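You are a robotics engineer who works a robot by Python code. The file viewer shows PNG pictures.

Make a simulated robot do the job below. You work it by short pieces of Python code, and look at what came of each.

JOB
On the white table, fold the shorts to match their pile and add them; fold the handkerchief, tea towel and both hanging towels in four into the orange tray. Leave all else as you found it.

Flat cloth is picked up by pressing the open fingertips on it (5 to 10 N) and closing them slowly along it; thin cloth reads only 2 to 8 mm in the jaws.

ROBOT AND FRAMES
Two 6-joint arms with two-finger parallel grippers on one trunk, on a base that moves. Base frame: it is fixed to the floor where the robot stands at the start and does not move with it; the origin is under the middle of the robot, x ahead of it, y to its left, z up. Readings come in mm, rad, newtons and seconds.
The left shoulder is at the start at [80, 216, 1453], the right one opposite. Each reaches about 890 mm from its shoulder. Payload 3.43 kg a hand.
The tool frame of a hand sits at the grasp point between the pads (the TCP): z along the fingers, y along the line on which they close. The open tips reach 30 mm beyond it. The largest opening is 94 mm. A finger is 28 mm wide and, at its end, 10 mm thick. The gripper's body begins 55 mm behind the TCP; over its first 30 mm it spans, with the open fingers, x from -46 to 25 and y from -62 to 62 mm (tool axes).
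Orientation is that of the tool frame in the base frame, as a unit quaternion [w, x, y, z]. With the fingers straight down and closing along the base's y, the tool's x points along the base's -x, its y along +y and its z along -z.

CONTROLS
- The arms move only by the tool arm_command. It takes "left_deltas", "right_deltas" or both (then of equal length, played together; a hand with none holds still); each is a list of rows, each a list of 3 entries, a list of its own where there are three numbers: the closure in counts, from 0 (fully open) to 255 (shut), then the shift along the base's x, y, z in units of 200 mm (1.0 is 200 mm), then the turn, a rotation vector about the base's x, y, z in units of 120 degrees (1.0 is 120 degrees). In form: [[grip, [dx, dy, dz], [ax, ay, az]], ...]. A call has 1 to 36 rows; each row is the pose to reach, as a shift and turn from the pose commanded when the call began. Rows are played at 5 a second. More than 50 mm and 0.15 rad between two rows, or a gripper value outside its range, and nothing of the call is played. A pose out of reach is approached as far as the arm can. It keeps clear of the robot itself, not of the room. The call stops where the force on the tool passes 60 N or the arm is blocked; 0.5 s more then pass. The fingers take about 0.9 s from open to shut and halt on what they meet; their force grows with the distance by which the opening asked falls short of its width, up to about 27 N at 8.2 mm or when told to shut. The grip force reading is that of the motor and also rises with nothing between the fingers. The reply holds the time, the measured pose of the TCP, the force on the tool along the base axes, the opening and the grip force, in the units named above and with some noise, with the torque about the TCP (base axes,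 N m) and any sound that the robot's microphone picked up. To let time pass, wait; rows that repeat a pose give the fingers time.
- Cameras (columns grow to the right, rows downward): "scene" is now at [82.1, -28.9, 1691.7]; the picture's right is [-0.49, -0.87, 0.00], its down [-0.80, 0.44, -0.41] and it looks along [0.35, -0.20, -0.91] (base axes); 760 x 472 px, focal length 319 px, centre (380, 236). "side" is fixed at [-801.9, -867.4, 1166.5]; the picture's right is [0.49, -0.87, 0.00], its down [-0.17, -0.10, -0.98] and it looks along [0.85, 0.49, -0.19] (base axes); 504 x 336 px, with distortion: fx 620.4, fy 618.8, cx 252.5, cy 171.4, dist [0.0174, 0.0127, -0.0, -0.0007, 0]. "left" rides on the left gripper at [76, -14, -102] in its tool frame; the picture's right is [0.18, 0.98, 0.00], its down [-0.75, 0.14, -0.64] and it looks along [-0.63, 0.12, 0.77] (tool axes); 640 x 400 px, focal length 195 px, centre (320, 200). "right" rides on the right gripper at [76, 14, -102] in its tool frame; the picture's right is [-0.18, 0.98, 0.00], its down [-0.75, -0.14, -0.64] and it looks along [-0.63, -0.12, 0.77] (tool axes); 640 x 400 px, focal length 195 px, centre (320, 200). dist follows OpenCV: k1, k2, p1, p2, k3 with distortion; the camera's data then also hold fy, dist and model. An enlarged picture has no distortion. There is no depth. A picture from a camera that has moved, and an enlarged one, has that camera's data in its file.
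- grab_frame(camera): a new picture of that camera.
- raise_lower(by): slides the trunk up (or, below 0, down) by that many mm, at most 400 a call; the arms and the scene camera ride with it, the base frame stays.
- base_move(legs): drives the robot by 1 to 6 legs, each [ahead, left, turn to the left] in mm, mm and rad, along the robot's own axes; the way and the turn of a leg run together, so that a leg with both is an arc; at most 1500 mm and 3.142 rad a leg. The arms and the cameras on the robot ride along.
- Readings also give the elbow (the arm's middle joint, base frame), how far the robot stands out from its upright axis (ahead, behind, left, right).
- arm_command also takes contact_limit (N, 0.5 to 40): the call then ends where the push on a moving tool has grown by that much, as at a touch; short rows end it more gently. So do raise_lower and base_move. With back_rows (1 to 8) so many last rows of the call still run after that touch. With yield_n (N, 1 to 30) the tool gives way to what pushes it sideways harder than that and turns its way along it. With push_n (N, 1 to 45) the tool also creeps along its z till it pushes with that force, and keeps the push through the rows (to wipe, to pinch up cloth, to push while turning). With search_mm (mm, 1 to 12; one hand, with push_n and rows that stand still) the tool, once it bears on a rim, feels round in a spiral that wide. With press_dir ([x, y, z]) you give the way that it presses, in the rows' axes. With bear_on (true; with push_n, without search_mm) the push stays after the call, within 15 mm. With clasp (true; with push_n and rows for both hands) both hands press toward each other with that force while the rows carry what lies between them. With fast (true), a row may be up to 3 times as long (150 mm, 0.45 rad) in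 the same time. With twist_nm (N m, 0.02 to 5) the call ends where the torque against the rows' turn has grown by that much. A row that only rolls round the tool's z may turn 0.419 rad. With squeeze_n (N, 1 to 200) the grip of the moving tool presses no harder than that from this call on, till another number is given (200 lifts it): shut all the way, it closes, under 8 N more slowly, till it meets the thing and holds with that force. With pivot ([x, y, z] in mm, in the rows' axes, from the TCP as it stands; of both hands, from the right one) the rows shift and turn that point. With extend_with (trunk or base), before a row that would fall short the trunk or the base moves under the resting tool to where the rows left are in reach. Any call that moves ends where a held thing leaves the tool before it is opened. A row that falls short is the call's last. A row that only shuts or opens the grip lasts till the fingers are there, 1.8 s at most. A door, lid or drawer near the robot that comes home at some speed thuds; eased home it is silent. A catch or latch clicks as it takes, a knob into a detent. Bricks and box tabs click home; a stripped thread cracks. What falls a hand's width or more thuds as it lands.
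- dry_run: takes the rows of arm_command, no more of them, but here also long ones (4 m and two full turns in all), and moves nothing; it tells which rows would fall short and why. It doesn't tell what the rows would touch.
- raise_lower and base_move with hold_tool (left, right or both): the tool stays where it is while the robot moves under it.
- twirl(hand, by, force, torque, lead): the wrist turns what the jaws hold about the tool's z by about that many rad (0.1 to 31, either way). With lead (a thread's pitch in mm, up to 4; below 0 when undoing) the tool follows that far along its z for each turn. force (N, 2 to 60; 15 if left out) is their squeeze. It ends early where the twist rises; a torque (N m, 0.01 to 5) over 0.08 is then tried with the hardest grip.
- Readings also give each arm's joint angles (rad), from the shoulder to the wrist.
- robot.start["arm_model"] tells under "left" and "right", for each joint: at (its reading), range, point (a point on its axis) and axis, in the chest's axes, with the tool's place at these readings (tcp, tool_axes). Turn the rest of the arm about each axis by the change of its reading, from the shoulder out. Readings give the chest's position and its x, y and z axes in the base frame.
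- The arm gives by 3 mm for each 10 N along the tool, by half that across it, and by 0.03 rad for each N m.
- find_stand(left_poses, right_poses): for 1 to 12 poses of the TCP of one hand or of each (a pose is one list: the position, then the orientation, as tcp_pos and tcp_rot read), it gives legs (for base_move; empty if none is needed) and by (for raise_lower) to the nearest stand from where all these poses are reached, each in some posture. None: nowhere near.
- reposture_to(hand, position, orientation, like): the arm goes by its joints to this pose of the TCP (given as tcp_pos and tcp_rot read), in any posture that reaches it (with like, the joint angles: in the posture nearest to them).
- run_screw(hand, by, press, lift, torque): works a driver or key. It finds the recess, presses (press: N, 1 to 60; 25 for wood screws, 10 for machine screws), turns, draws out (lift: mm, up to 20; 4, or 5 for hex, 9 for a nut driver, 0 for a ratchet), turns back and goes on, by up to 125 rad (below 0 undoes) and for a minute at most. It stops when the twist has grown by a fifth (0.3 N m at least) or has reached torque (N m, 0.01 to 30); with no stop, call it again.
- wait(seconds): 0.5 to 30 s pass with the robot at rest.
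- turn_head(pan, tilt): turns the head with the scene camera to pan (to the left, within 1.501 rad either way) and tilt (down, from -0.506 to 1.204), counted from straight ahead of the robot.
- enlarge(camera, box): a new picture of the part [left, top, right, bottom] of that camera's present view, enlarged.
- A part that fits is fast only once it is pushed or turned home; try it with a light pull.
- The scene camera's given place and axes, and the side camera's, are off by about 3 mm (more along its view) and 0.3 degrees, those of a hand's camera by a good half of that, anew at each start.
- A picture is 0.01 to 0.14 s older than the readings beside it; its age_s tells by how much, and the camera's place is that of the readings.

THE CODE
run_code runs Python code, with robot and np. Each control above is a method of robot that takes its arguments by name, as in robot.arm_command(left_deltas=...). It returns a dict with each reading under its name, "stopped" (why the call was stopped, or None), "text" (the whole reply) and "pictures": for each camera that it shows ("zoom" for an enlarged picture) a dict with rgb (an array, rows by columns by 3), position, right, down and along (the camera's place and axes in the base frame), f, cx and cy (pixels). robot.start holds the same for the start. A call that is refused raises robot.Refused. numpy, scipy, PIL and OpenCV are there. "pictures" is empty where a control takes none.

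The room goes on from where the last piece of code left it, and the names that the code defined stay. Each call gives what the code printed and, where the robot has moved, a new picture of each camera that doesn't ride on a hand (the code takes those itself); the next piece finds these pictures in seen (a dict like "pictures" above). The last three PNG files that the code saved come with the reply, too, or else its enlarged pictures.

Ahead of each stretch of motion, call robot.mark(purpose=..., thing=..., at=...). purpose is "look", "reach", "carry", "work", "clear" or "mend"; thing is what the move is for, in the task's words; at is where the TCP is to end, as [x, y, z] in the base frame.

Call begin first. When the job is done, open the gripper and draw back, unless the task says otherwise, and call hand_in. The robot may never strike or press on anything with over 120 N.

Request:
begin()

```text
The code runs in /workdir/runs/start0.
time_s: 0.0
left_tcp_pos: [460.2, 22.5, 912.6]
left_tcp_rot: [0.0, 0.0, 1.0, 0.0]
left_force: [0.0, 0.0, 0.0]
left_torque: [0.0, 0.0, 0.0]
left_finger_gap: 94.1
left_finger_force: 0.0
left_joint angles: [-0.469, 0.195, 0.0, 1.532, 0.0, -1.728, 0.469]
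left_elbow: [175.0, 167.0, 1105.0]
right_tcp_pos: [338.5, -312.1, 979.5]
right_tcp_rot: [0.0, 0.0, 1.0, 0.0]
right_force: [0.0, 0.0, 0.0]
right_torque: [0.0, 0.0, 0.0]
right_finger_gap: 94.1
right_finger_force: 0.1
right_joint angles: [0.358, -0.183, 0.0, 2.171, 0.0, -1.988, -0.358]
right_elbow: [52.0, -205.0, 1090.0]
trunk travel left (down, up): [-784.0, 56.0]
robot x, y, heading: [0.6, -0.1, -0.0]
stands out: [510.0, 330.0, 310.0, 370.0]
chest position: [0.2, -0.1, 1452.8]
chest axes: [[1.0, 0.0, -0.0002], [0.0, 1.0, 0.0001], [0.0002, -0.0001, 1.0]]
head pan, tilt: [-0.508, 1.154]
at 0 s; pictures: scene, side
```

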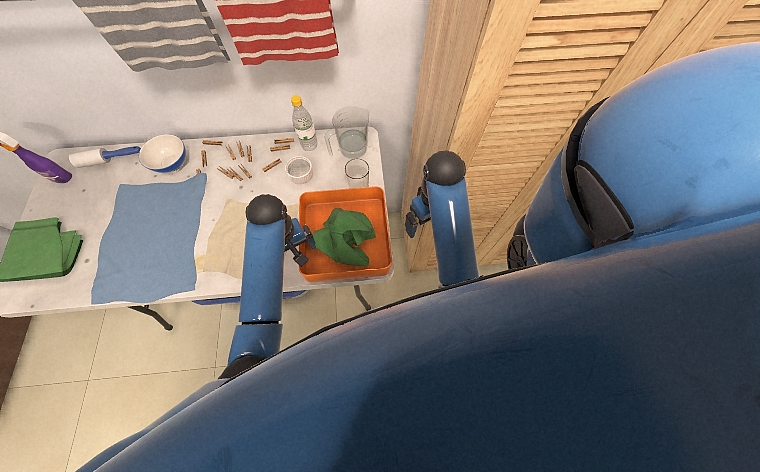

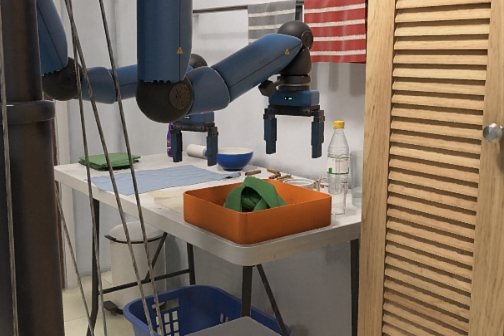

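```python
import json, os
print(robot.start.keys())
for k,v in robot.start['pictures'].items():
    print(k, {kk:(vv if kk!='rgb' else vv.shape) for kk,vv in v.items()})
print(robot.start['arm_model'])
print(os.getcwd(), os.listdir('.'))
r1=robot.enlarge(camera='scene', box=[0,130,240,330])
r2=robot.enlarge(camera='scene', box=[180,90,420,310])
r3=robot.enlarge(camera='scene', box=[60,0,360,120])
print(r1['text'])
print({kk:(vv if kk!='rgb' else vv.shape) for kk,vv in r1['pictures']['zoom'].items()})
```

```text
dict_keys(['stopped', 'text', 'time_s', 'left_tcp_pos', 'left_tcp_rot', 'left_force', 'left_torque', 'left_finger_gap', 'left_finger_force', 'left_joint angles', 'left_elbow', 'right_tcp_pos', 'right_tcp_rot', 'right_force', 'right_torque', 'right_finger_gap', 'right_finger_force', 'right_joint angles', 'right_elbow', 'trunk travel left (down, up)', 'robot x, y, heading', 'stands out', 'chest position', 'chest axes', 'head pan, tilt', 'pictures', 'arm_model'])
scene {'position': array([  82.1,  -28.9, 1691.7]), 'right': array([-0.4865, -0.8737,  0.    ]), 'down': array([-0.7987,  0.4447, -0.4052]), 'along': array([ 0.354 , -0.1972, -0.9142]), 'f': 319.3, 'cx': 380.0, 'cy': 236.0, 'age_s': 0.039, 'rgb': (472, 760, 3)}
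right {'position': array([ 263. , -297.1, 1082.4]), 'right': array([ 1.845e-01,  9.828e-01, -3.000e-04]), 'down': array([ 0.7538, -0.1413,  0.6417]), 'along': array([ 0.6306, -0.1187, -0.767 ]), 'f': 195.1, 'cx': 320.0, 'cy': 200.0, 'age_s': 0.055, 'rgb': (400, 640, 3)}
left {'position': array([ 384.3,    9.2, 1014.4]), 'right': array([-1.838e-01,  9.830e-01, -1.000e-04]), 'down': array([0.7541, 0.141 , 0.6414]), 'along': array([ 0.6305,  0.1178, -0.7672]), 'f': 195.1, 'cx': 320.0, 'cy': 200.0, 'age_s': 0.032, 'rgb': (400, 640, 3)}
side {'position': array([-801.9, -867.4, 1166.5]), 'right': array([ 0.4949, -0.869 ,  0.    ]), 'down': array([-0.1689, -0.0962, -0.9809]), 'along': array([ 0.8524,  0.4854, -0.1944]), 'f': 620.4, 'cx': 252.5, 'cy': 171.4, 'fy': 618.8, 'dist': array([ 0.0174,  0.0127, -0.    , -0.0007,  0.    ]), 'model': 'radial', 'age_s': 0.073, 'rgb': (336, 504, 3)}
{'left': {'at': [-0.47002, 0.19618, 0.0, 1.5317, 0.00017, -1.7284, 0.47019], 'range': [[-1.8675, 1.8675], [-1.15192, 2.16421], [0.0, 0.0], [0.03491, 2.56563], [-2.86234, 2.86234], [-2.00713, 2.00713], [-3.00197, 3.00197]], 'point': [[79.7, 215.7, 102.1], [79.8, 215.7, 0.2], [98.7, 206.1, -106.4], [175.2, 167.3, -348.0], [269.8, 119.2, -368.7], [460.0, 22.6, -334.9], [459.9, 22.6, -404.9]], 'axis': [[-0.0002, 0.0001, 1.0], [-0.4529, -0.8916, 0.0], [0.0, 0.0, 0.0], [-0.4529, -0.8916, 0.0], [-0.8806, 0.4473, -0.1565], [-0.4529, -0.8915, 0.0002], [0.0004, 0.0, 1.0]], 'slides': [False, False, False, False, False, False, False], 'tcp': [459.9, 22.6, -539.9], 'tool_axes': [[-1.0, -0.0001, 0.0004], [-0.0001, 1.0, 0.0], [-0.0004, 0.0, -1.0]]}, 'right': {'at': [0.35709, -0.18291, 0.0, 2.17102, -0.00035, -1.98828, -0.35727], 'range': [[-1.8675, 1.8675], [-1.15192, 2.16421], [0.0, 0.0], [0.03491, 2.56563],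 [-2.86234, 2.86234], [-2.00713, 2.00713], [-3.00197, 3.00197]], 'point': [[79.7, -215.5, 102.1], [79.8, -215.6, 0.2], [61.2, -208.6, -106.7], [52.1, -205.2, -362.9], [153.2, -243.0, -355.5], [338.2, -311.9, -268.0], [338.2, -312.0, -338.0]], 'axis': [[0.0002, -0.0001, -1.0], [-0.3495, -0.9369, 0.0], [0.0, 0.0, 0.0], [-0.3495, -0.9369, 0.0], [0.8565, -0.3195, 0.4054], [-0.3496, -0.9369, 0.0003], [-0.0001, -0.0002, -1.0]], 'slides': [False, False, False, False, False, False, False], 'tcp': [338.2, -312.0, -473.0], 'tool_axes': [[-1.0, -0.0002, 0.0001], [-0.0002, 1.0, -0.0002], [-0.0001, -0.0002, -1.0]]}}
/workdir/runs/start0 ['now.json', '.link', '.new', '.mark', '.shown', 'printed.txt', 'pics']
2.36 times; it has an f, cx and cy of its own
{'position': array([  82.1,  -28.9, 1691.7]), 'right': array([-0.4865, -0.8737,  0.    ]), 'down': array([-0.7987,  0.4447, -0.4052]), 'along': array([ 0.354 , -0.1972, -0.9142]), 'f': 753.4, 'cx': 896.8, 'cy': 250.2, 'age_s': 0.039, 'rgb': (472, 760, 3)}
at 0 s; pictures: 002_zoom.png, 003_zoom.png, 004_zoom.png
```

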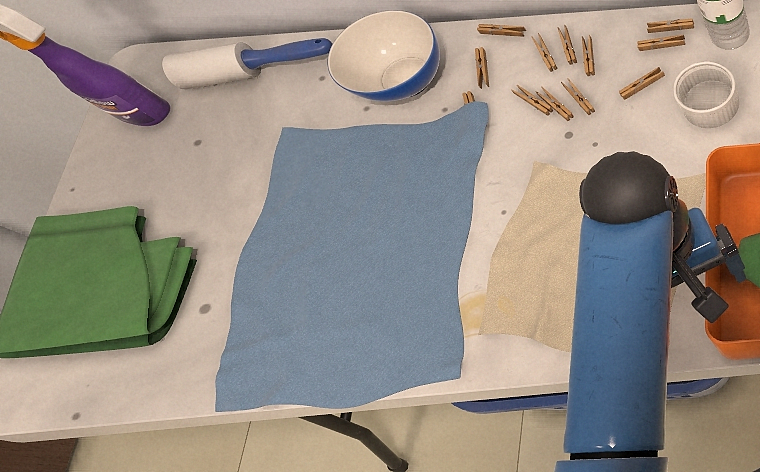

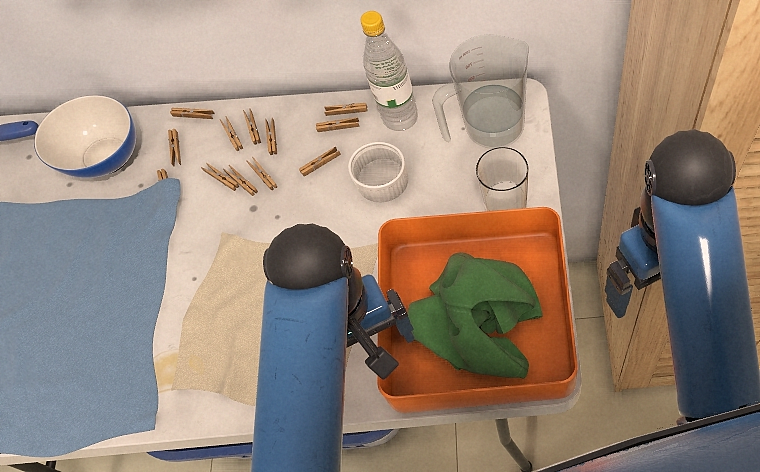

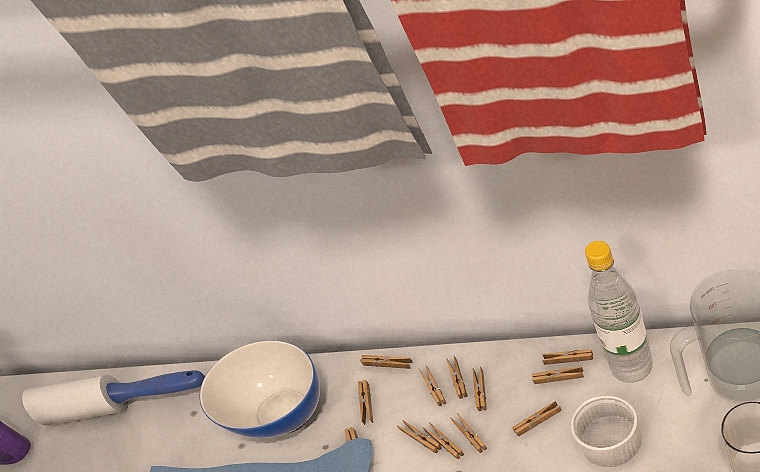

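```python
from PIL import Image, ImageDraw
import cv2
from scipy.spatial.transform import Rotation as R
np.set_printoptions(precision=1, suppress=True, linewidth=160)
def save(img,name,scale=1):
    if isinstance(img,dict): img=img['rgb']
    im=Image.fromarray(np.asarray(img).astype(np.uint8))
    if scale!=1: im=im.resize((int(im.width*scale),int(im.height*scale)),Image.LANCZOS)
    im.save(name)
def ray(p,u,v):
    fy=p.get('fy',p['f'])
    x=(u-p['cx'])/p['f']; y=(v-p['cy'])/fy
    if 'dist' in p:
        K=np.array([[p['f'],0,p['cx']],[0,fy,p['cy']],[0,0,1]])
        x,y=cv2.undistortPoints(np.array([[[u,v]]],float),K,np.array(p['dist']))[0,0]
    d=np.array(p['along'])+x*np.array(p['right'])+y*np.array(p['down'])
    return np.array(p['position'],float), d/np.linalg.norm(d)
def onz(p,u,v,z):
    o,d=ray(p,u,v); return o+d*(z-o[2])/d[2]
def proj(p,X):
    X=np.asarray(X,float); d=X-np.array(p['position'])
    z=d@np.array(p['along']); x=d@np.array(p['right'])/z; y=d@np.array(p['down'])/z
    if 'dist' in p:
        k=p['dist']; r2=x*x+y*y; s=1+k[0]*r2+k[1]*r2*r2
        x,y=x*s+2*k[2]*x*y+k[3]*(r2+2*x*x), y*s+k[2]*(r2+2*y*y)+2*k[3]*x*y
    return np.stack([p['cx']+p['f']*x, p['cy']+p.get('fy',p['f'])*y],-1)
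def tri(*obs):
    A=np.zeros((3,3)); b=np.zeros(3); rs=[]
    for p,u,v in obs:
        o,d=ray(p,u,v); M=np.eye(3)-np.outer(d,d); A+=M; b+=M@o; rs.append((o,M))
    X=np.linalg.solve(A,b)
    return X,[round(float(np.linalg.norm(M@(X-o))),1) for o,M in rs]
def grab(c): 
    r=robot.grab_frame(camera=c); return r['pictures'][c]
def zoom(c,box):
    return robot.enlarge(camera=c,box=box)['pictures']['zoom']
S0=robot.start['pictures']
zs1=r1['pictures']['zoom']; zs2=r2['pictures']['zoom']; zs3=r3['pictures']['zoom']
save(S0['left'],'l.png',1.5); save(S0['right'],'r.png',1.5)
zside=zoom('side',[40,100,376,324]); save(zside,'s.png',2)
```

```text
at 0 s; pictures: l.png, r.png, s.png
```

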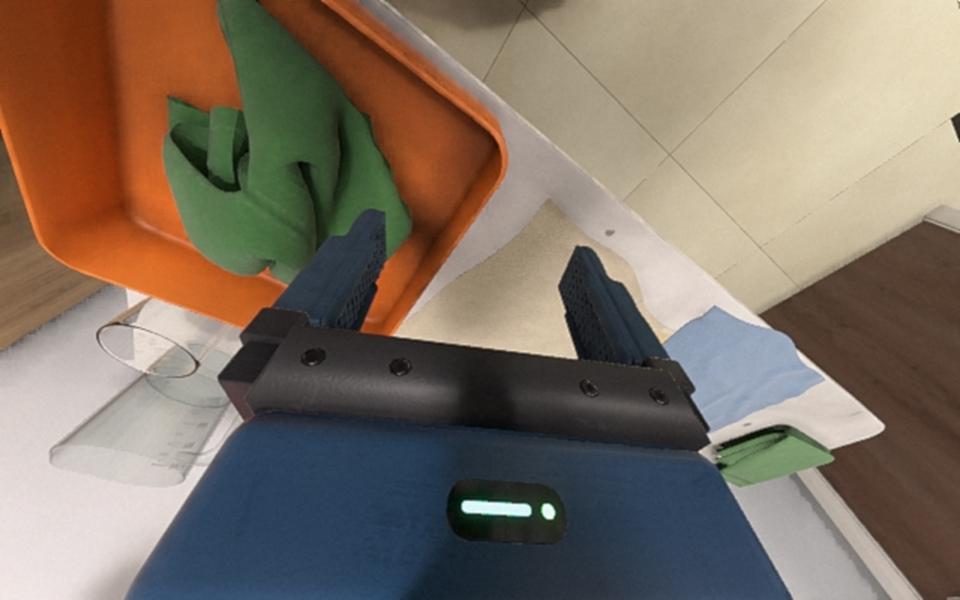

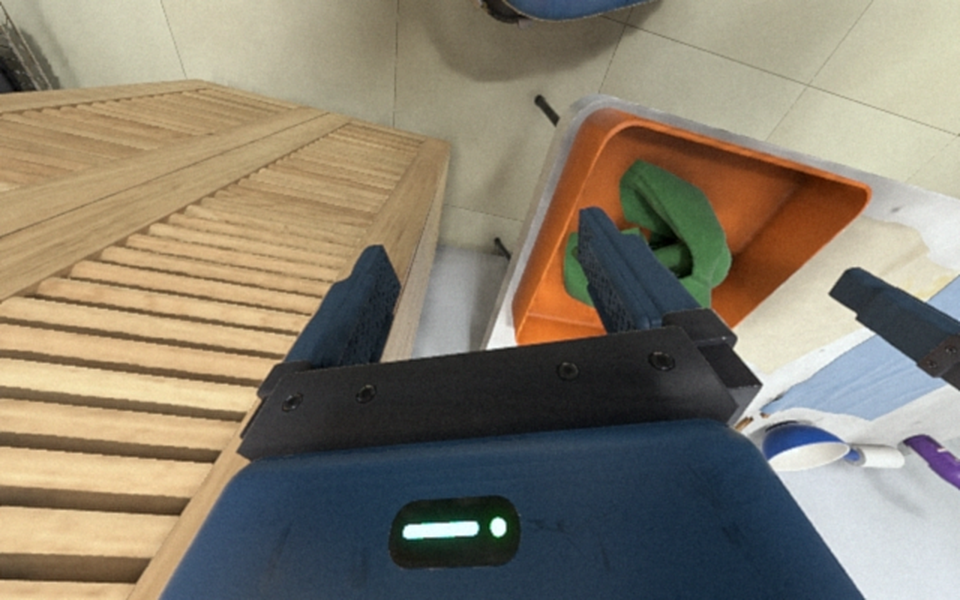

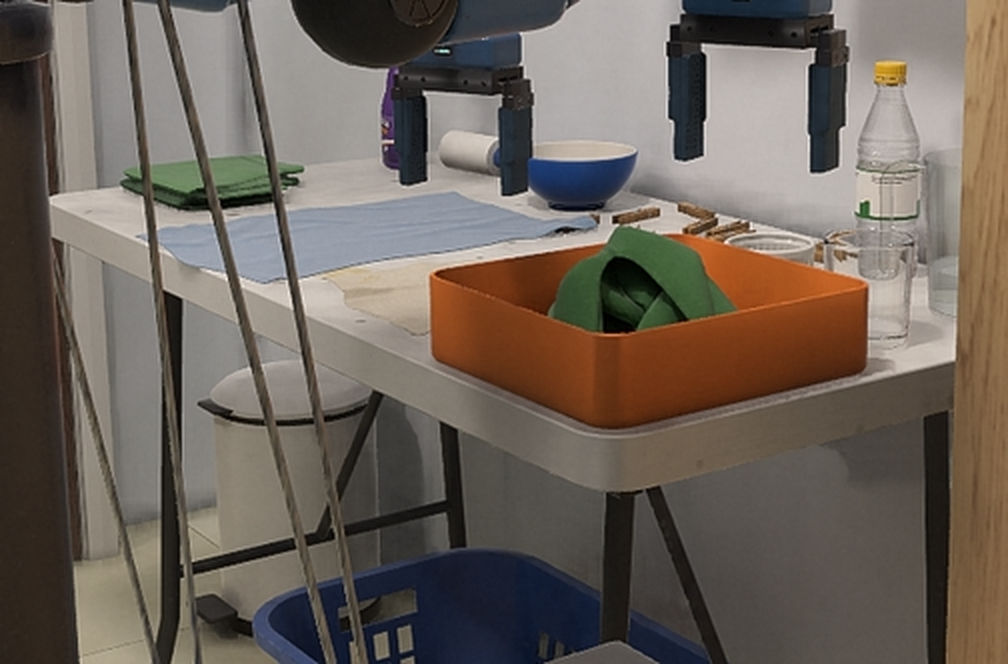

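```python
print(zside['rgb'].shape)
print('cap',tri((zs2,372,17),(zside,890/2,63/2)))
print('teatowel near-left',tri((zs1,216,411),(zside,137/2,237/2),(S0['left'],823/1.5,379/1.5)))
print('teatowel near-right',tri((zs1,461,378),(zside,258/2,282/2),(S0['left'],715/1.5,306/1.5)))
print('teatowel far-left',tri((zs1,282,128),(zside,455/2,192/2)))
print('teatowel far-right',tri((zs1,487,103),(zside,598/2,219/2)))
print('tray near-left rim',tri((zs2,381,392),(zside,432/2,272/2),(S0['left'],503/1.5,135/1.5),(S0['right'],870/1.5,188/1.5)))
print('tray near-right rim',tri((zs2,575,375),(zside,610/2,337/2),(S0['right'],600/1.5,110/1.5)))
print('tray far-right rim',tri((zs2,557,211),(zside,866/2,283/2)))
for z in (740,760,780):
    print(z,[onz(zs1,*q,z) for q in [(0,441),(450,402),(125,46),(600,10)]],[onz(zs2,*q,z) for q in [(575,405),(545,82)]])
za=zoom('side',[230,0,380,100]); save(za,'a.png',2)
zb=zoom('scene',[0,200,110,300]); save(zb,'b.png',1.5)
zc=zoom('scene',[285,180,405,290]); save(zc,'c.png',1.5)
```

```text
(332, 504, 3)
cap (array([ 904.5, -188.3,  956.6]), [0.2, 0.2])
teatowel near-left (array([677.5, 624.9, 735.7]), [2.4, 3.5, 2.1])
teatowel near-right (array([566. , 343.2, 739.4]), [0.6, 2.0, 1.5])
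teatowel far-left (array([1076.1,  468.4,  736.4]), [3.2, 3.2])
teatowel far-right (array([957. , 184.8, 750.8]), [2.4, 2.4])
tray near-left rim (array([423.1,  31.6, 815.8]), [9.0, 4.1, 5.5, 4.8])
tray near-right rim (array([ 320.5, -206.3,  812.5]), [8.2, 2.1, 9.1])
tray far-right rim (array([ 564.1, -307. ,  816.1]), [0.8, 0.8])
740 [array([766.1, 865.3, 740. ]), array([542.3, 363.4, 740. ]), array([1346.7,  654.1,  740. ]), array([1052.3,  -22.6,  740. ])] [array([ 308.4, -193.4,  740. ]), array([ 851.3, -443.8,  740. ])]
760 [array([751.7, 846.5, 760. ]), array([532.7, 355.2, 760. ]), array([1320.1,  639.8,  760. ]), array([1031.9,  -22.7,  760. ])] [array([ 303.7, -190. ,  760. ]), array([ 835.1, -435.1,  760. ])]
780 [array([737.4, 827.7, 780. ]), array([523., 347., 780.]), array([1293.6,  625.4,  780. ]), array([1011.6,  -22.8,  780. ])] [array([ 298.9, -186.5,  780. ]), array([ 818.9, -426.3,  780. ])]
at 0 s; pictures: a.png, b.png, c.png
```

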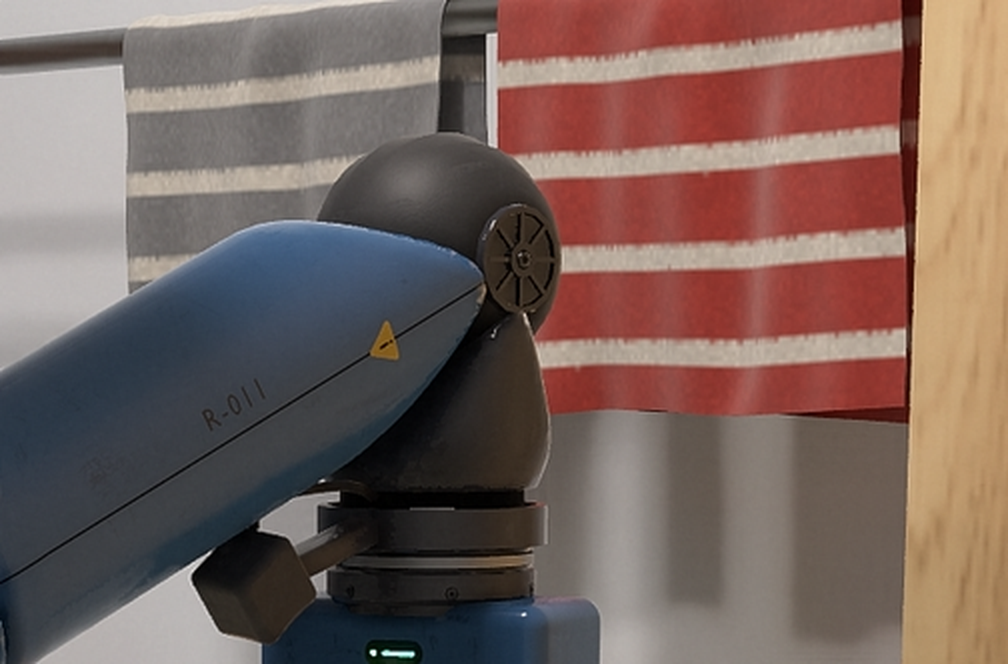

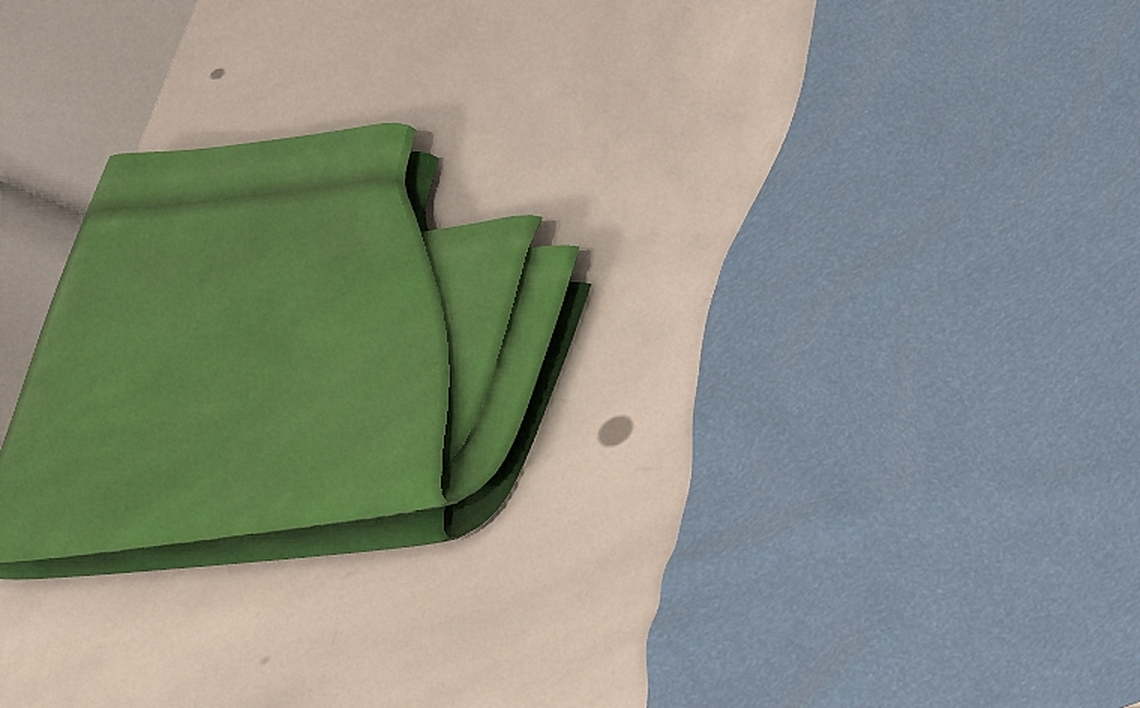

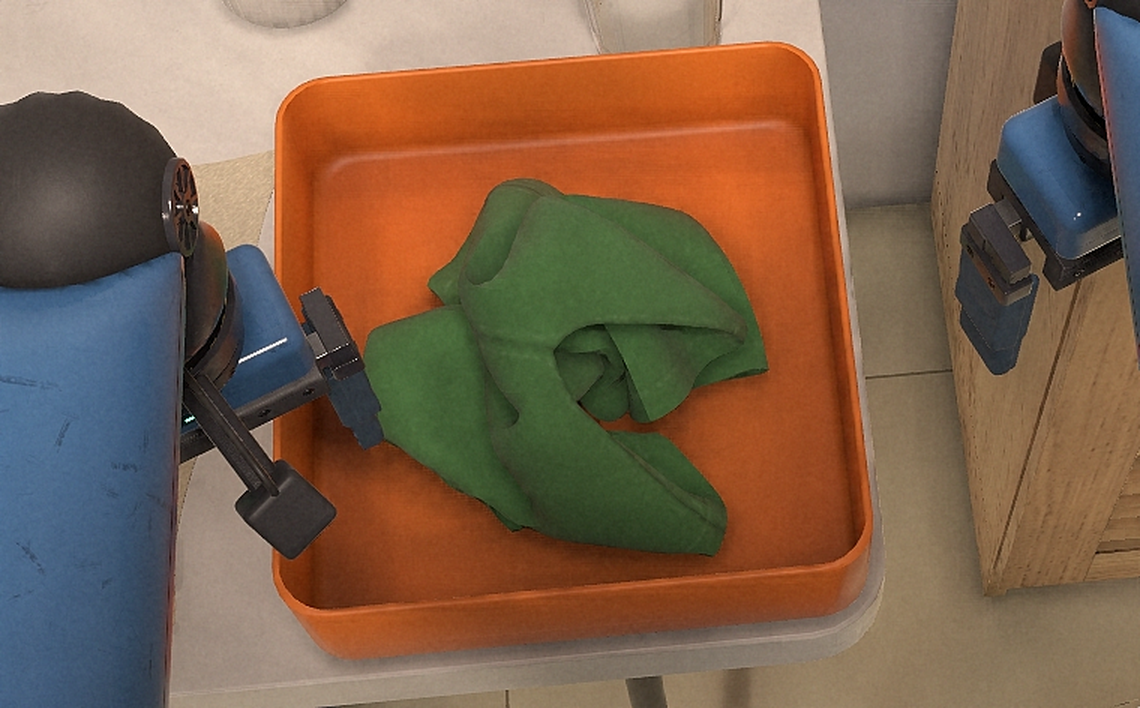

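```python
ZT=737.
e1=onz(zs1,0,441,ZT); e2=onz(zs1,450,402,ZT); e3=onz(zs2,470,413,ZT)
print(e1,e2,e3)
d=e1-e3; TH=np.arctan2(d[1],d[0])-np.pi/2; print(TH)
def setframe(th):
    global TH,RT
    TH=th; RT=R.from_euler('z',TH).as_matrix()
setframe(TH)
def T2B(p): return np.asarray(p,float)@RT.T
def B2T(p): return np.asarray(p,float)@RT
def topview(pics,x0,x1,y0,y1,z=None,s=1.0,name='top.png',grid=50,marks=None):
    # image up = +X(table), left = +Y(table)
    z=ZT if z is None else z
    W=int((y1-y0)*s); H=int((x1-x0)*s)
    yy,xx=np.meshgrid(y1-(np.arange(W)+.5)/s, x1-(np.arange(H)+.5)/s)
    P=T2B(np.stack([xx,yy,np.full_like(xx,z)],-1))
    out=np.zeros((H,W,3),np.uint8)
    if isinstance(pics,dict): pics=[pics]
    for p in pics:
        uv=proj(p,P).astype(np.float32)
        front=((P-np.array(p['position']))@np.array(p['along']))>1
        h,w=p['rgb'].shape[:2]
        m=front&(uv[...,0]>=0)&(uv[...,0]<=w-1)&(uv[...,1]>=0)&(uv[...,1]<=h-1)
        im=cv2.remap(np.ascontiguousarray(p['rgb']).astype(np.uint8),uv[...,0]-.5,uv[...,1]-.5,cv2.INTER_CUBIC)
        out[m]=im[m]
    raw=out.copy()
    im=Image.fromarray(out); dr=ImageDraw.Draw(im,'RGBA')
    if grid:
        for x in range(int(np.ceil(x0/grid))*grid,int(x1)+1,grid):
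            v=(x1-x)*s; dr.line([(0,v),(W,v)],fill=(0,0,0,70 if x%100==0 else 30)); dr.text((2,v-11),str(x),fill=(255,0,0,255))
        for y in range(int(np.ceil(y0/grid))*grid,int(y1)+1,grid):
            u=(y1-y)*s; dr.line([(u,0),(u,H)],fill=(0,0,0,70 if y%100==0 else 30)); dr.text((u+2,2),str(y),fill=(255,0,0,255))
    for m in (marks or []):
        u=(y1-m[1])*s; v=(x1-m[0])*s; dr.ellipse([u-3,v-3,u+3,v+3],outline=(255,0,255,255),width=2)
    if name: im.save(name)
    return raw
_=topview([S0['scene'],zs1,zs2],280,1050,-150,1300,s=1.0)
print('red lower left',B2T(tri((zs3,466,165),(za,520/2,413/2))[0]))
X,e=tri((zs3,704,141),(za,906/2,405/2)); print('red lower right',B2T(X),e)
```

```text
[768.3 868.2 737. ] [543.8 364.7 737. ] [372.  -56.7 737. ]
-0.4047830452017609
red lower left [ 853.9  274.4 1124.1]
red lower right [ 847.3   34.4 1133.2] [1.6, 1.6]
at 0 s; pictures: top.png
```

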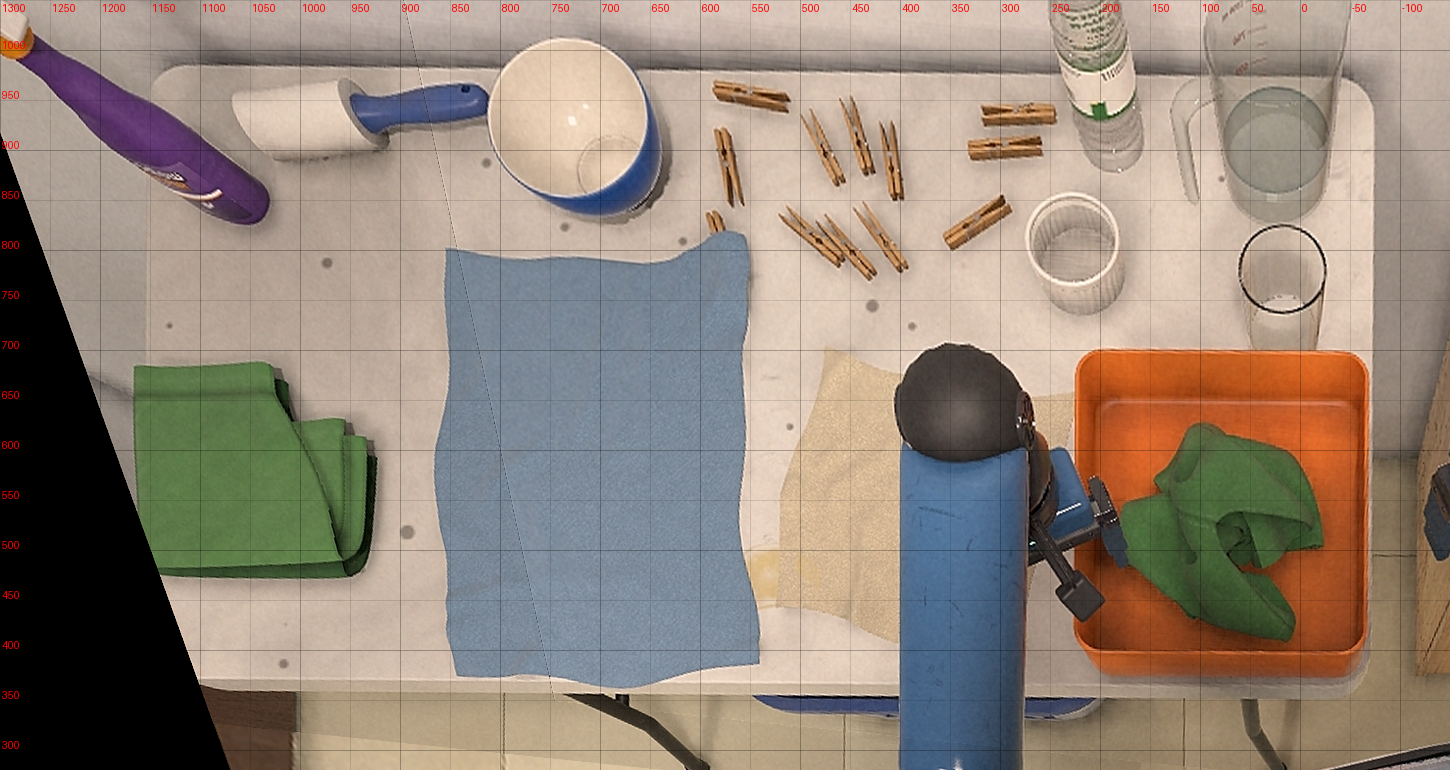

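```python
sc=S0['scene']
print('foot L',B2T(onz(sc,170,328,0)),'foot R',B2T(onz(sc,368,308,0)),'cab',B2T(onz(sc,408,271,0)))
print('base edge',[B2T(onz(S0['right'],u/1.5,v/1.5,z)) for (u,v) in [(560,22),(500,15),(650,3)] for z in (100,250)])
robot.mark(purpose='look',thing='floor to the left and the pile of shorts',at=[460,22,913])
r=robot.turn_head(pan=0.75,tilt=0.85)
print(r['text'])
```

```text
foot L [ 429.6 1055.1    0. ] foot R [426.5  34.    0. ] cab [ 606.3 -203.8    0. ]
base edge [array([255.9,   7.1, 100. ]), array([271.6, -19.9, 250. ]), array([ 275.9, -138.9,  100. ]), array([ 288.5, -143.6,  250. ]), array([179. , 202.2, 100. ]), array([206.4, 145.5, 250. ])]
time_s: 1.8
left_tcp_pos: [460.2, 22.5, 912.6]
left_tcp_rot: [0.0, 0.0, 1.0, 0.0]
left_force: [0.0, 0.0, 0.0]
left_torque: [0.0, 0.0, 0.0]
left_finger_gap: 94.1
left_finger_force: 0.1
left_joint angles: [-0.469, 0.195, 0.0, 1.532, 0.0, -1.728, 0.469]
left_elbow: [175.0, 167.0, 1105.0]
right_tcp_pos: [338.5, -312.1, 979.5]
right_tcp_rot: [0.0, 0.0, 1.0, 0.0]
right_force: [0.0, 0.0, 0.0]
right_torque: [-0.01, -0.01, 0.0]
right_finger_gap: 94.1
right_finger_force: 0.0
right_joint angles: [0.358, -0.183, 0.0, 2.171, 0.0, -1.988, -0.358]
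right_elbow: [52.0, -205.0, 1090.0]
trunk travel left (down, up): [-784.0, 56.0]
robot x, y, heading: [0.6, -0.1, -0.0]
stands out: [510.0, 330.0, 310.0, 370.0]
chest position: [0.2, -0.1, 1452.8]
chest axes: [[1.0, 0.0, -0.0001], [0.0, 1.0, 0.0], [0.0001, 0.0, 1.0]]
head pan, tilt: [0.749, 0.85]
at 2 s; pictures: scene, side
```

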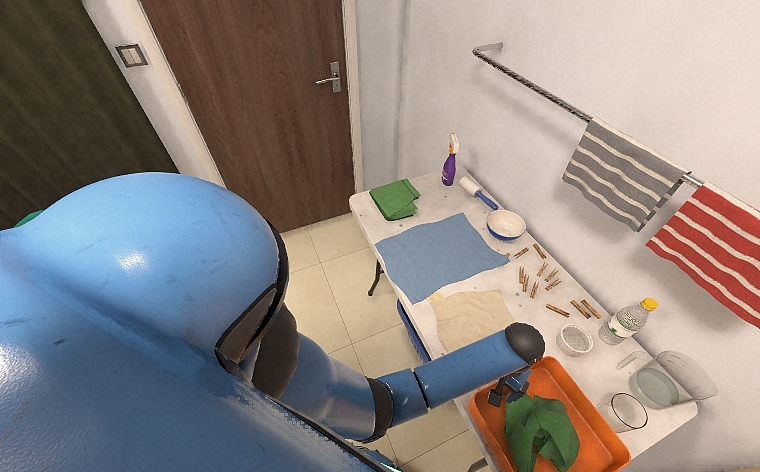

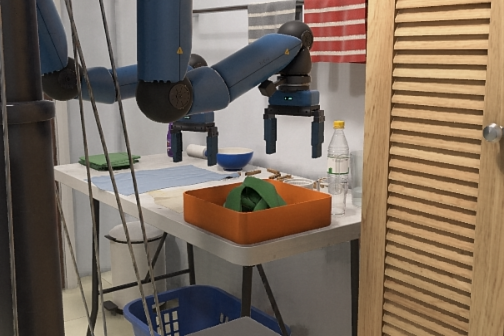

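```python
S1=seen['scene']
print('door foot',[B2T(onz(S1,u,v,0)) for u,v in [(280,232),(355,210)]])
z1=zoom('scene',[540,100,760,300]); save(z1,'a.png',1.5)
z2=zoom('scene',[355,165,445,230]); save(z2,'b.png',1.5)
z3=zoom('scene',[365,195,585,365])
_=topview([S1,z3,z2],330,1000,150,1200,s=1.3)
```

```text
door foot [array([  24.5, 1788. ,    0. ]), array([ 601.3, 1781.6,    0. ])]
at 2 s; pictures: a.png, b.png, top.png
```

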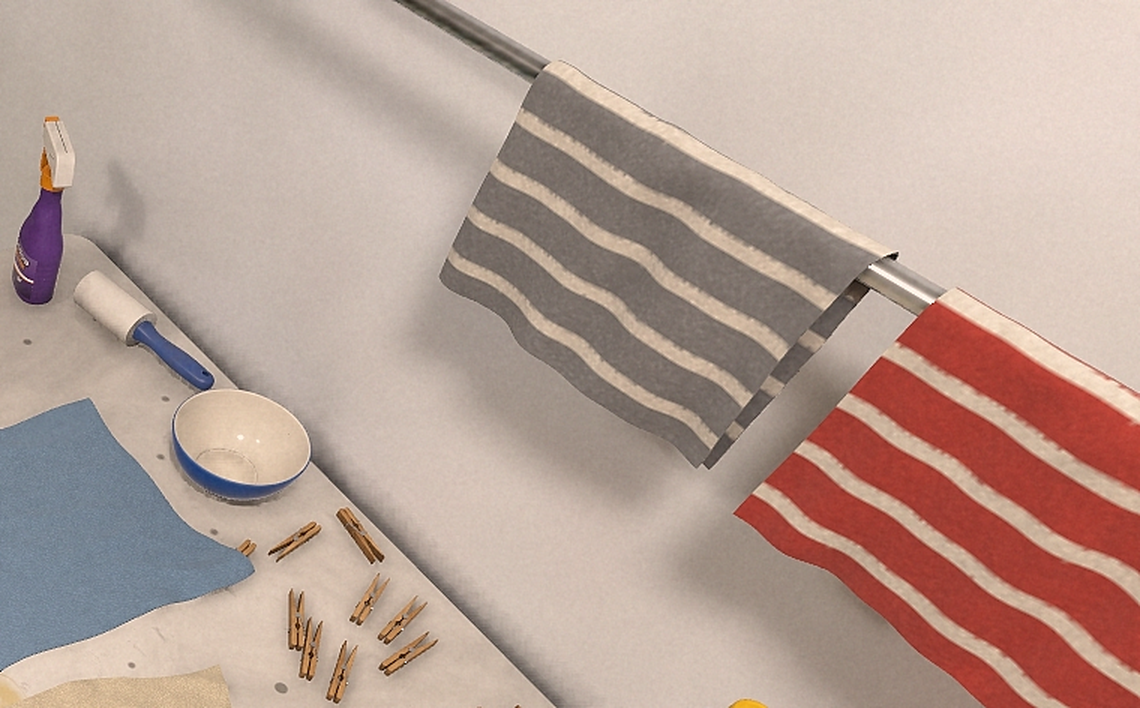

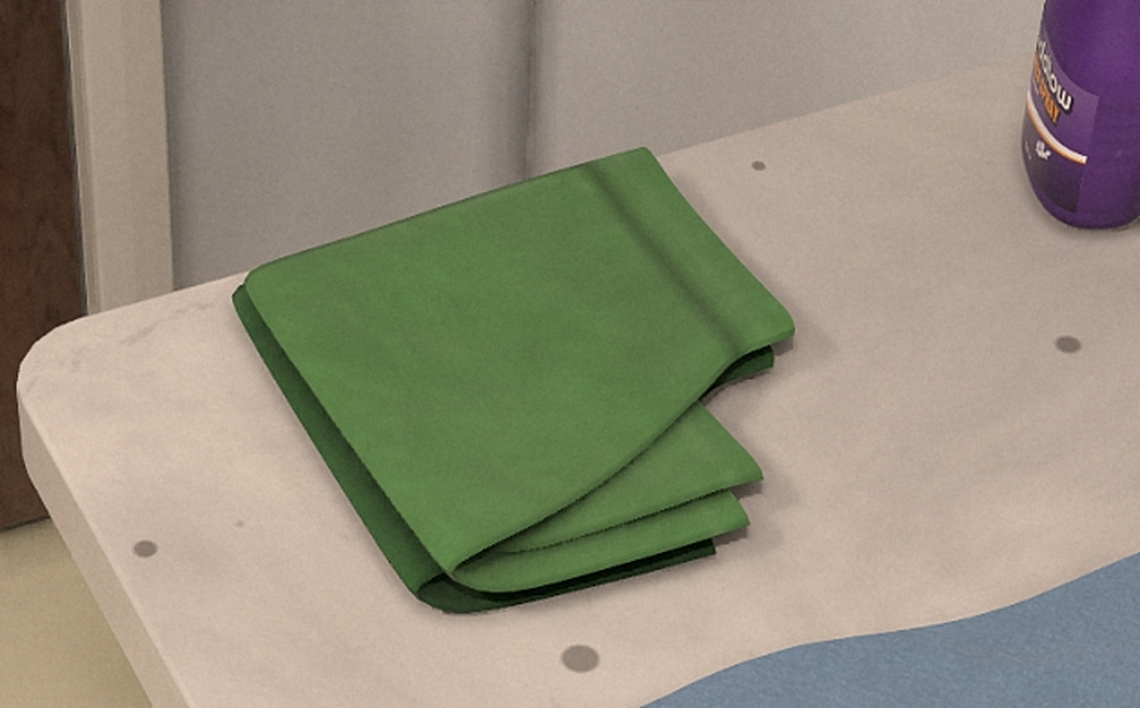

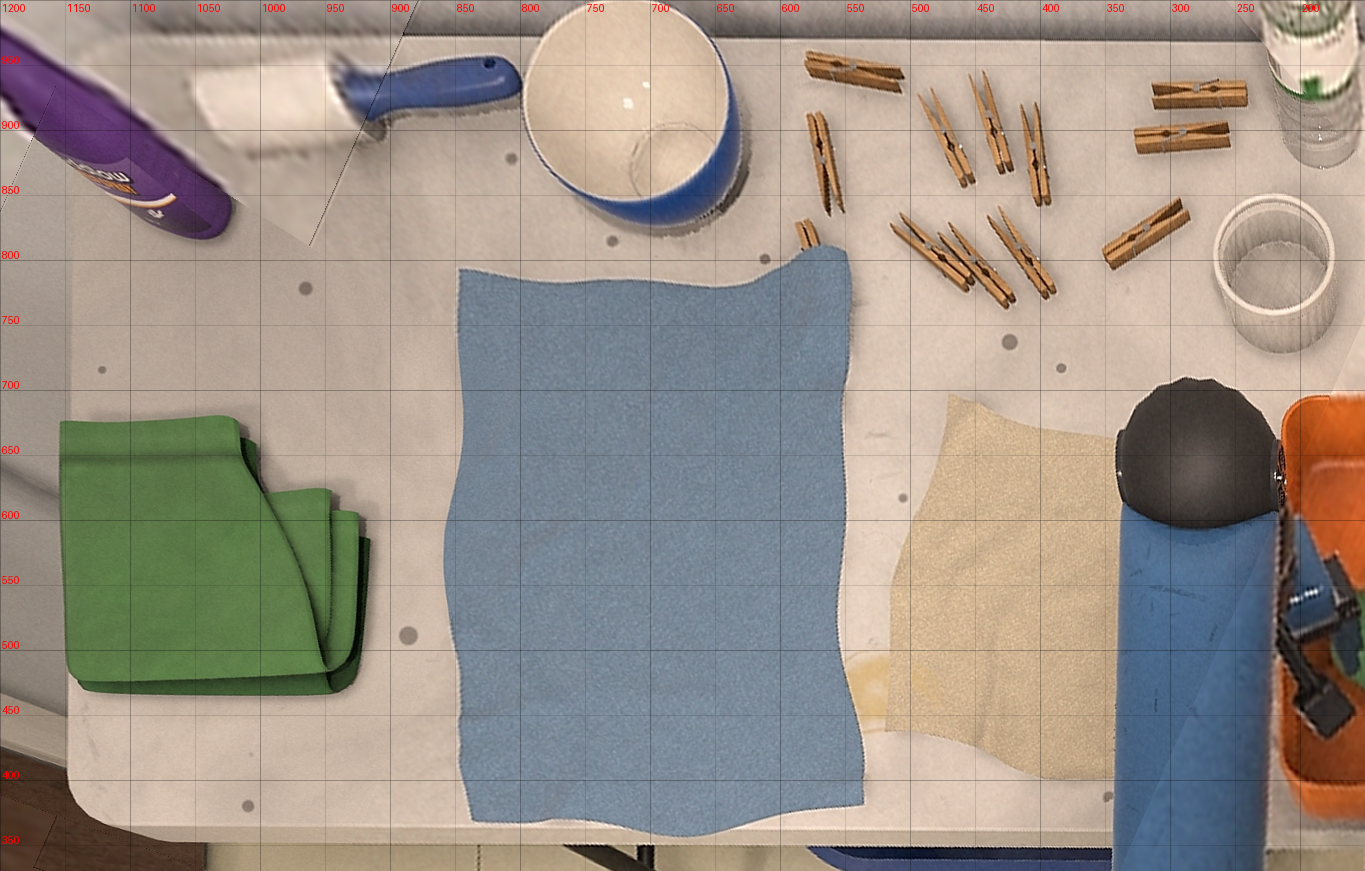

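```python
STATE={}
def upd(r):
    for k,v in r.items():
        if k not in ('pictures','text'): STATE[k]=v
    return r
upd(robot.start); upd(r)
def leg_to(Xt,Yt,head=None):
    x,y,h=STATE['robot x, y, heading']
    head=TH if head is None else head
    D=T2B([Xt,Yt,0])[:2]-np.array([x,y])
    c,s=np.cos(h),np.sin(h); D=np.array([[c,s],[-s,c]])@D
    t=head-h
    V=np.eye(2) if abs(t)<1e-4 else np.array([[np.sin(t)/t,-(1-np.cos(t))/t],[(1-np.cos(t))/t,np.sin(t)/t]])
    v=np.linalg.solve(V,D); return [float(v[0]),float(v[1]),float(t)]
def brief(r=None):
    s=STATE
    print('t',s['time_s'],'stopped',s.get('stopped'),'| base',B2T([*s['robot x, y, heading'][:2],0])[:2],'dh %.3f'%(s['robot x, y, heading'][2]-TH),'chest z',s['chest position'][2])
    for h in ('left','right'):
        print('  ',h,B2T(s[h+'_tcp_pos']),'F',B2T(s[h+'_force']),'gap',s[h+'_finger_gap'],'gf',s[h+'_finger_force'],'q',np.round(s[h+'_joint angles'],2).tolist())
    extra=[k for k in s if 'sound' in k or 'heard' in k]
    if r is not None:
        for line in r['text'].split('\n'):
            if not line.startswith(('time_s','left_','right_','trunk travel','robot x','stands out','chest','head pan')): print('   >',line)
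lg=leg_to(40,560); print(lg)
robot.mark(purpose='reach',thing='handkerchief and tea towel, to make room for the shorts',at=T2B([500,582,913]).tolist())
r=upd(robot.base_move(legs=[lg])); brief(r)
robot.mark(purpose='look',thing='cloths on the white table',at=list(STATE['left_tcp_pos']))
r=upd(robot.turn_head(pan=0.0,tilt=1.05)); brief(r)
```

```text
[152.17956673068466, 544.2142712416828, -0.4047830452017609]
t 4.9 stopped None | base [ 41.2 551.7] dh 0.001 chest z 1452.8
   left [502.8 573.8 912.2] F [-1.1 -0.4  0.1] gap 94.1 gf 0.1 q [-0.47, 0.2, 0.0, 1.53, 0.0, -1.73, 0.47]
   right [380.4 239.6 979.8] F [ 2.  -1.7  0.4] gap 94.1 gf 0.1 q [0.36, -0.18, 0.0, 2.17, -0.0, -1.99, -0.36]
t 6.4 stopped None | base [ 40.9 551. ] dh 0.001 chest z 1452.8
   left [501.9 571.9 912.6] F [ 2.  -0.2 -0.2] gap 94.1 gf 0.1 q [-0.47, 0.2, 0.0, 1.53, 0.0, -1.73, 0.47]
   right [379.6 237.5 979.4] F [ 2.1 -1.5  0.4] gap 94.1 gf 0.0 q [0.36, -0.18, 0.0, 2.17, 0.0, -1.99, -0.36]
at 6 s; pictures: scene, side
```

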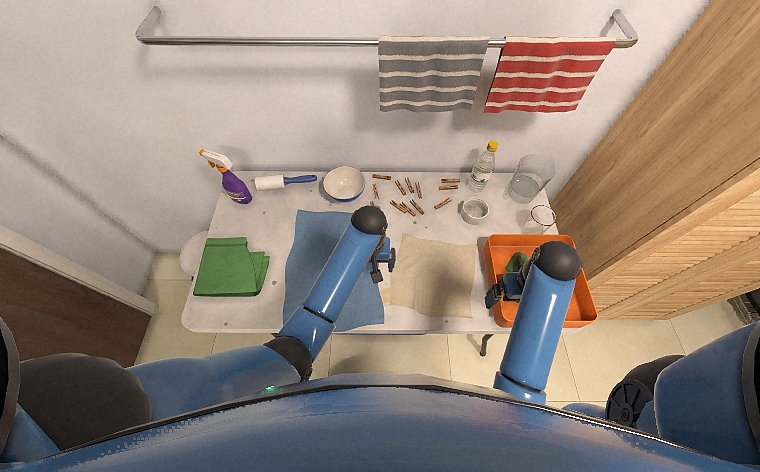

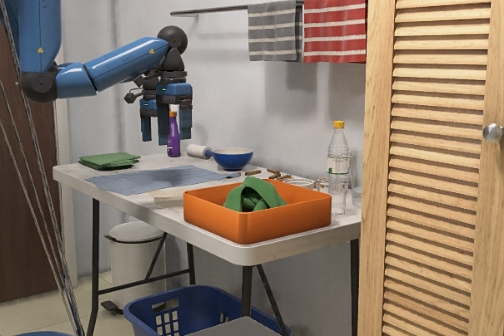

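```python
S2=seen['scene']
def boxfor(p,x0,x1,y0,y1,z=None,pad=2):
    z=ZT if z is None else z
    uv=proj(p,T2B([[x,y,z] for x in (x0,x1) for y in (y0,y1)]))
    h,w=p['rgb'].shape[:2]
    b=[max(0,int(uv[:,0].min())-pad),max(0,int(uv[:,1].min())-pad),min(w,int(uv[:,0].max())+pad+1),min(h,int(uv[:,1].max())+pad+1)]
    return b
def top(x0,x1,y0,y1,z=None,s=1.5,name='top.png',marks=None,grid=50):
    p=grab('scene'); zz=zoom('scene',boxfor(p,x0,x1,y0,y1,z))
    raw=topview([p,zz],x0,x1,y0,y1,z=z,s=s,name=name,marks=marks,grid=grid)
    return zz
zt=top(330,1000,-100,1180,s=1.15)
zp=zoom('scene',[180,228,290,304]); save(zp,'a.png',1.5)
zr=zoom('scene',[365,0,650,130]); save(zr,'b.png',1.8)
print(zr['rgb'].shape)
```

```text
(472, 760, 3)
at 6 s; pictures: top.png, a.png, b.png
```

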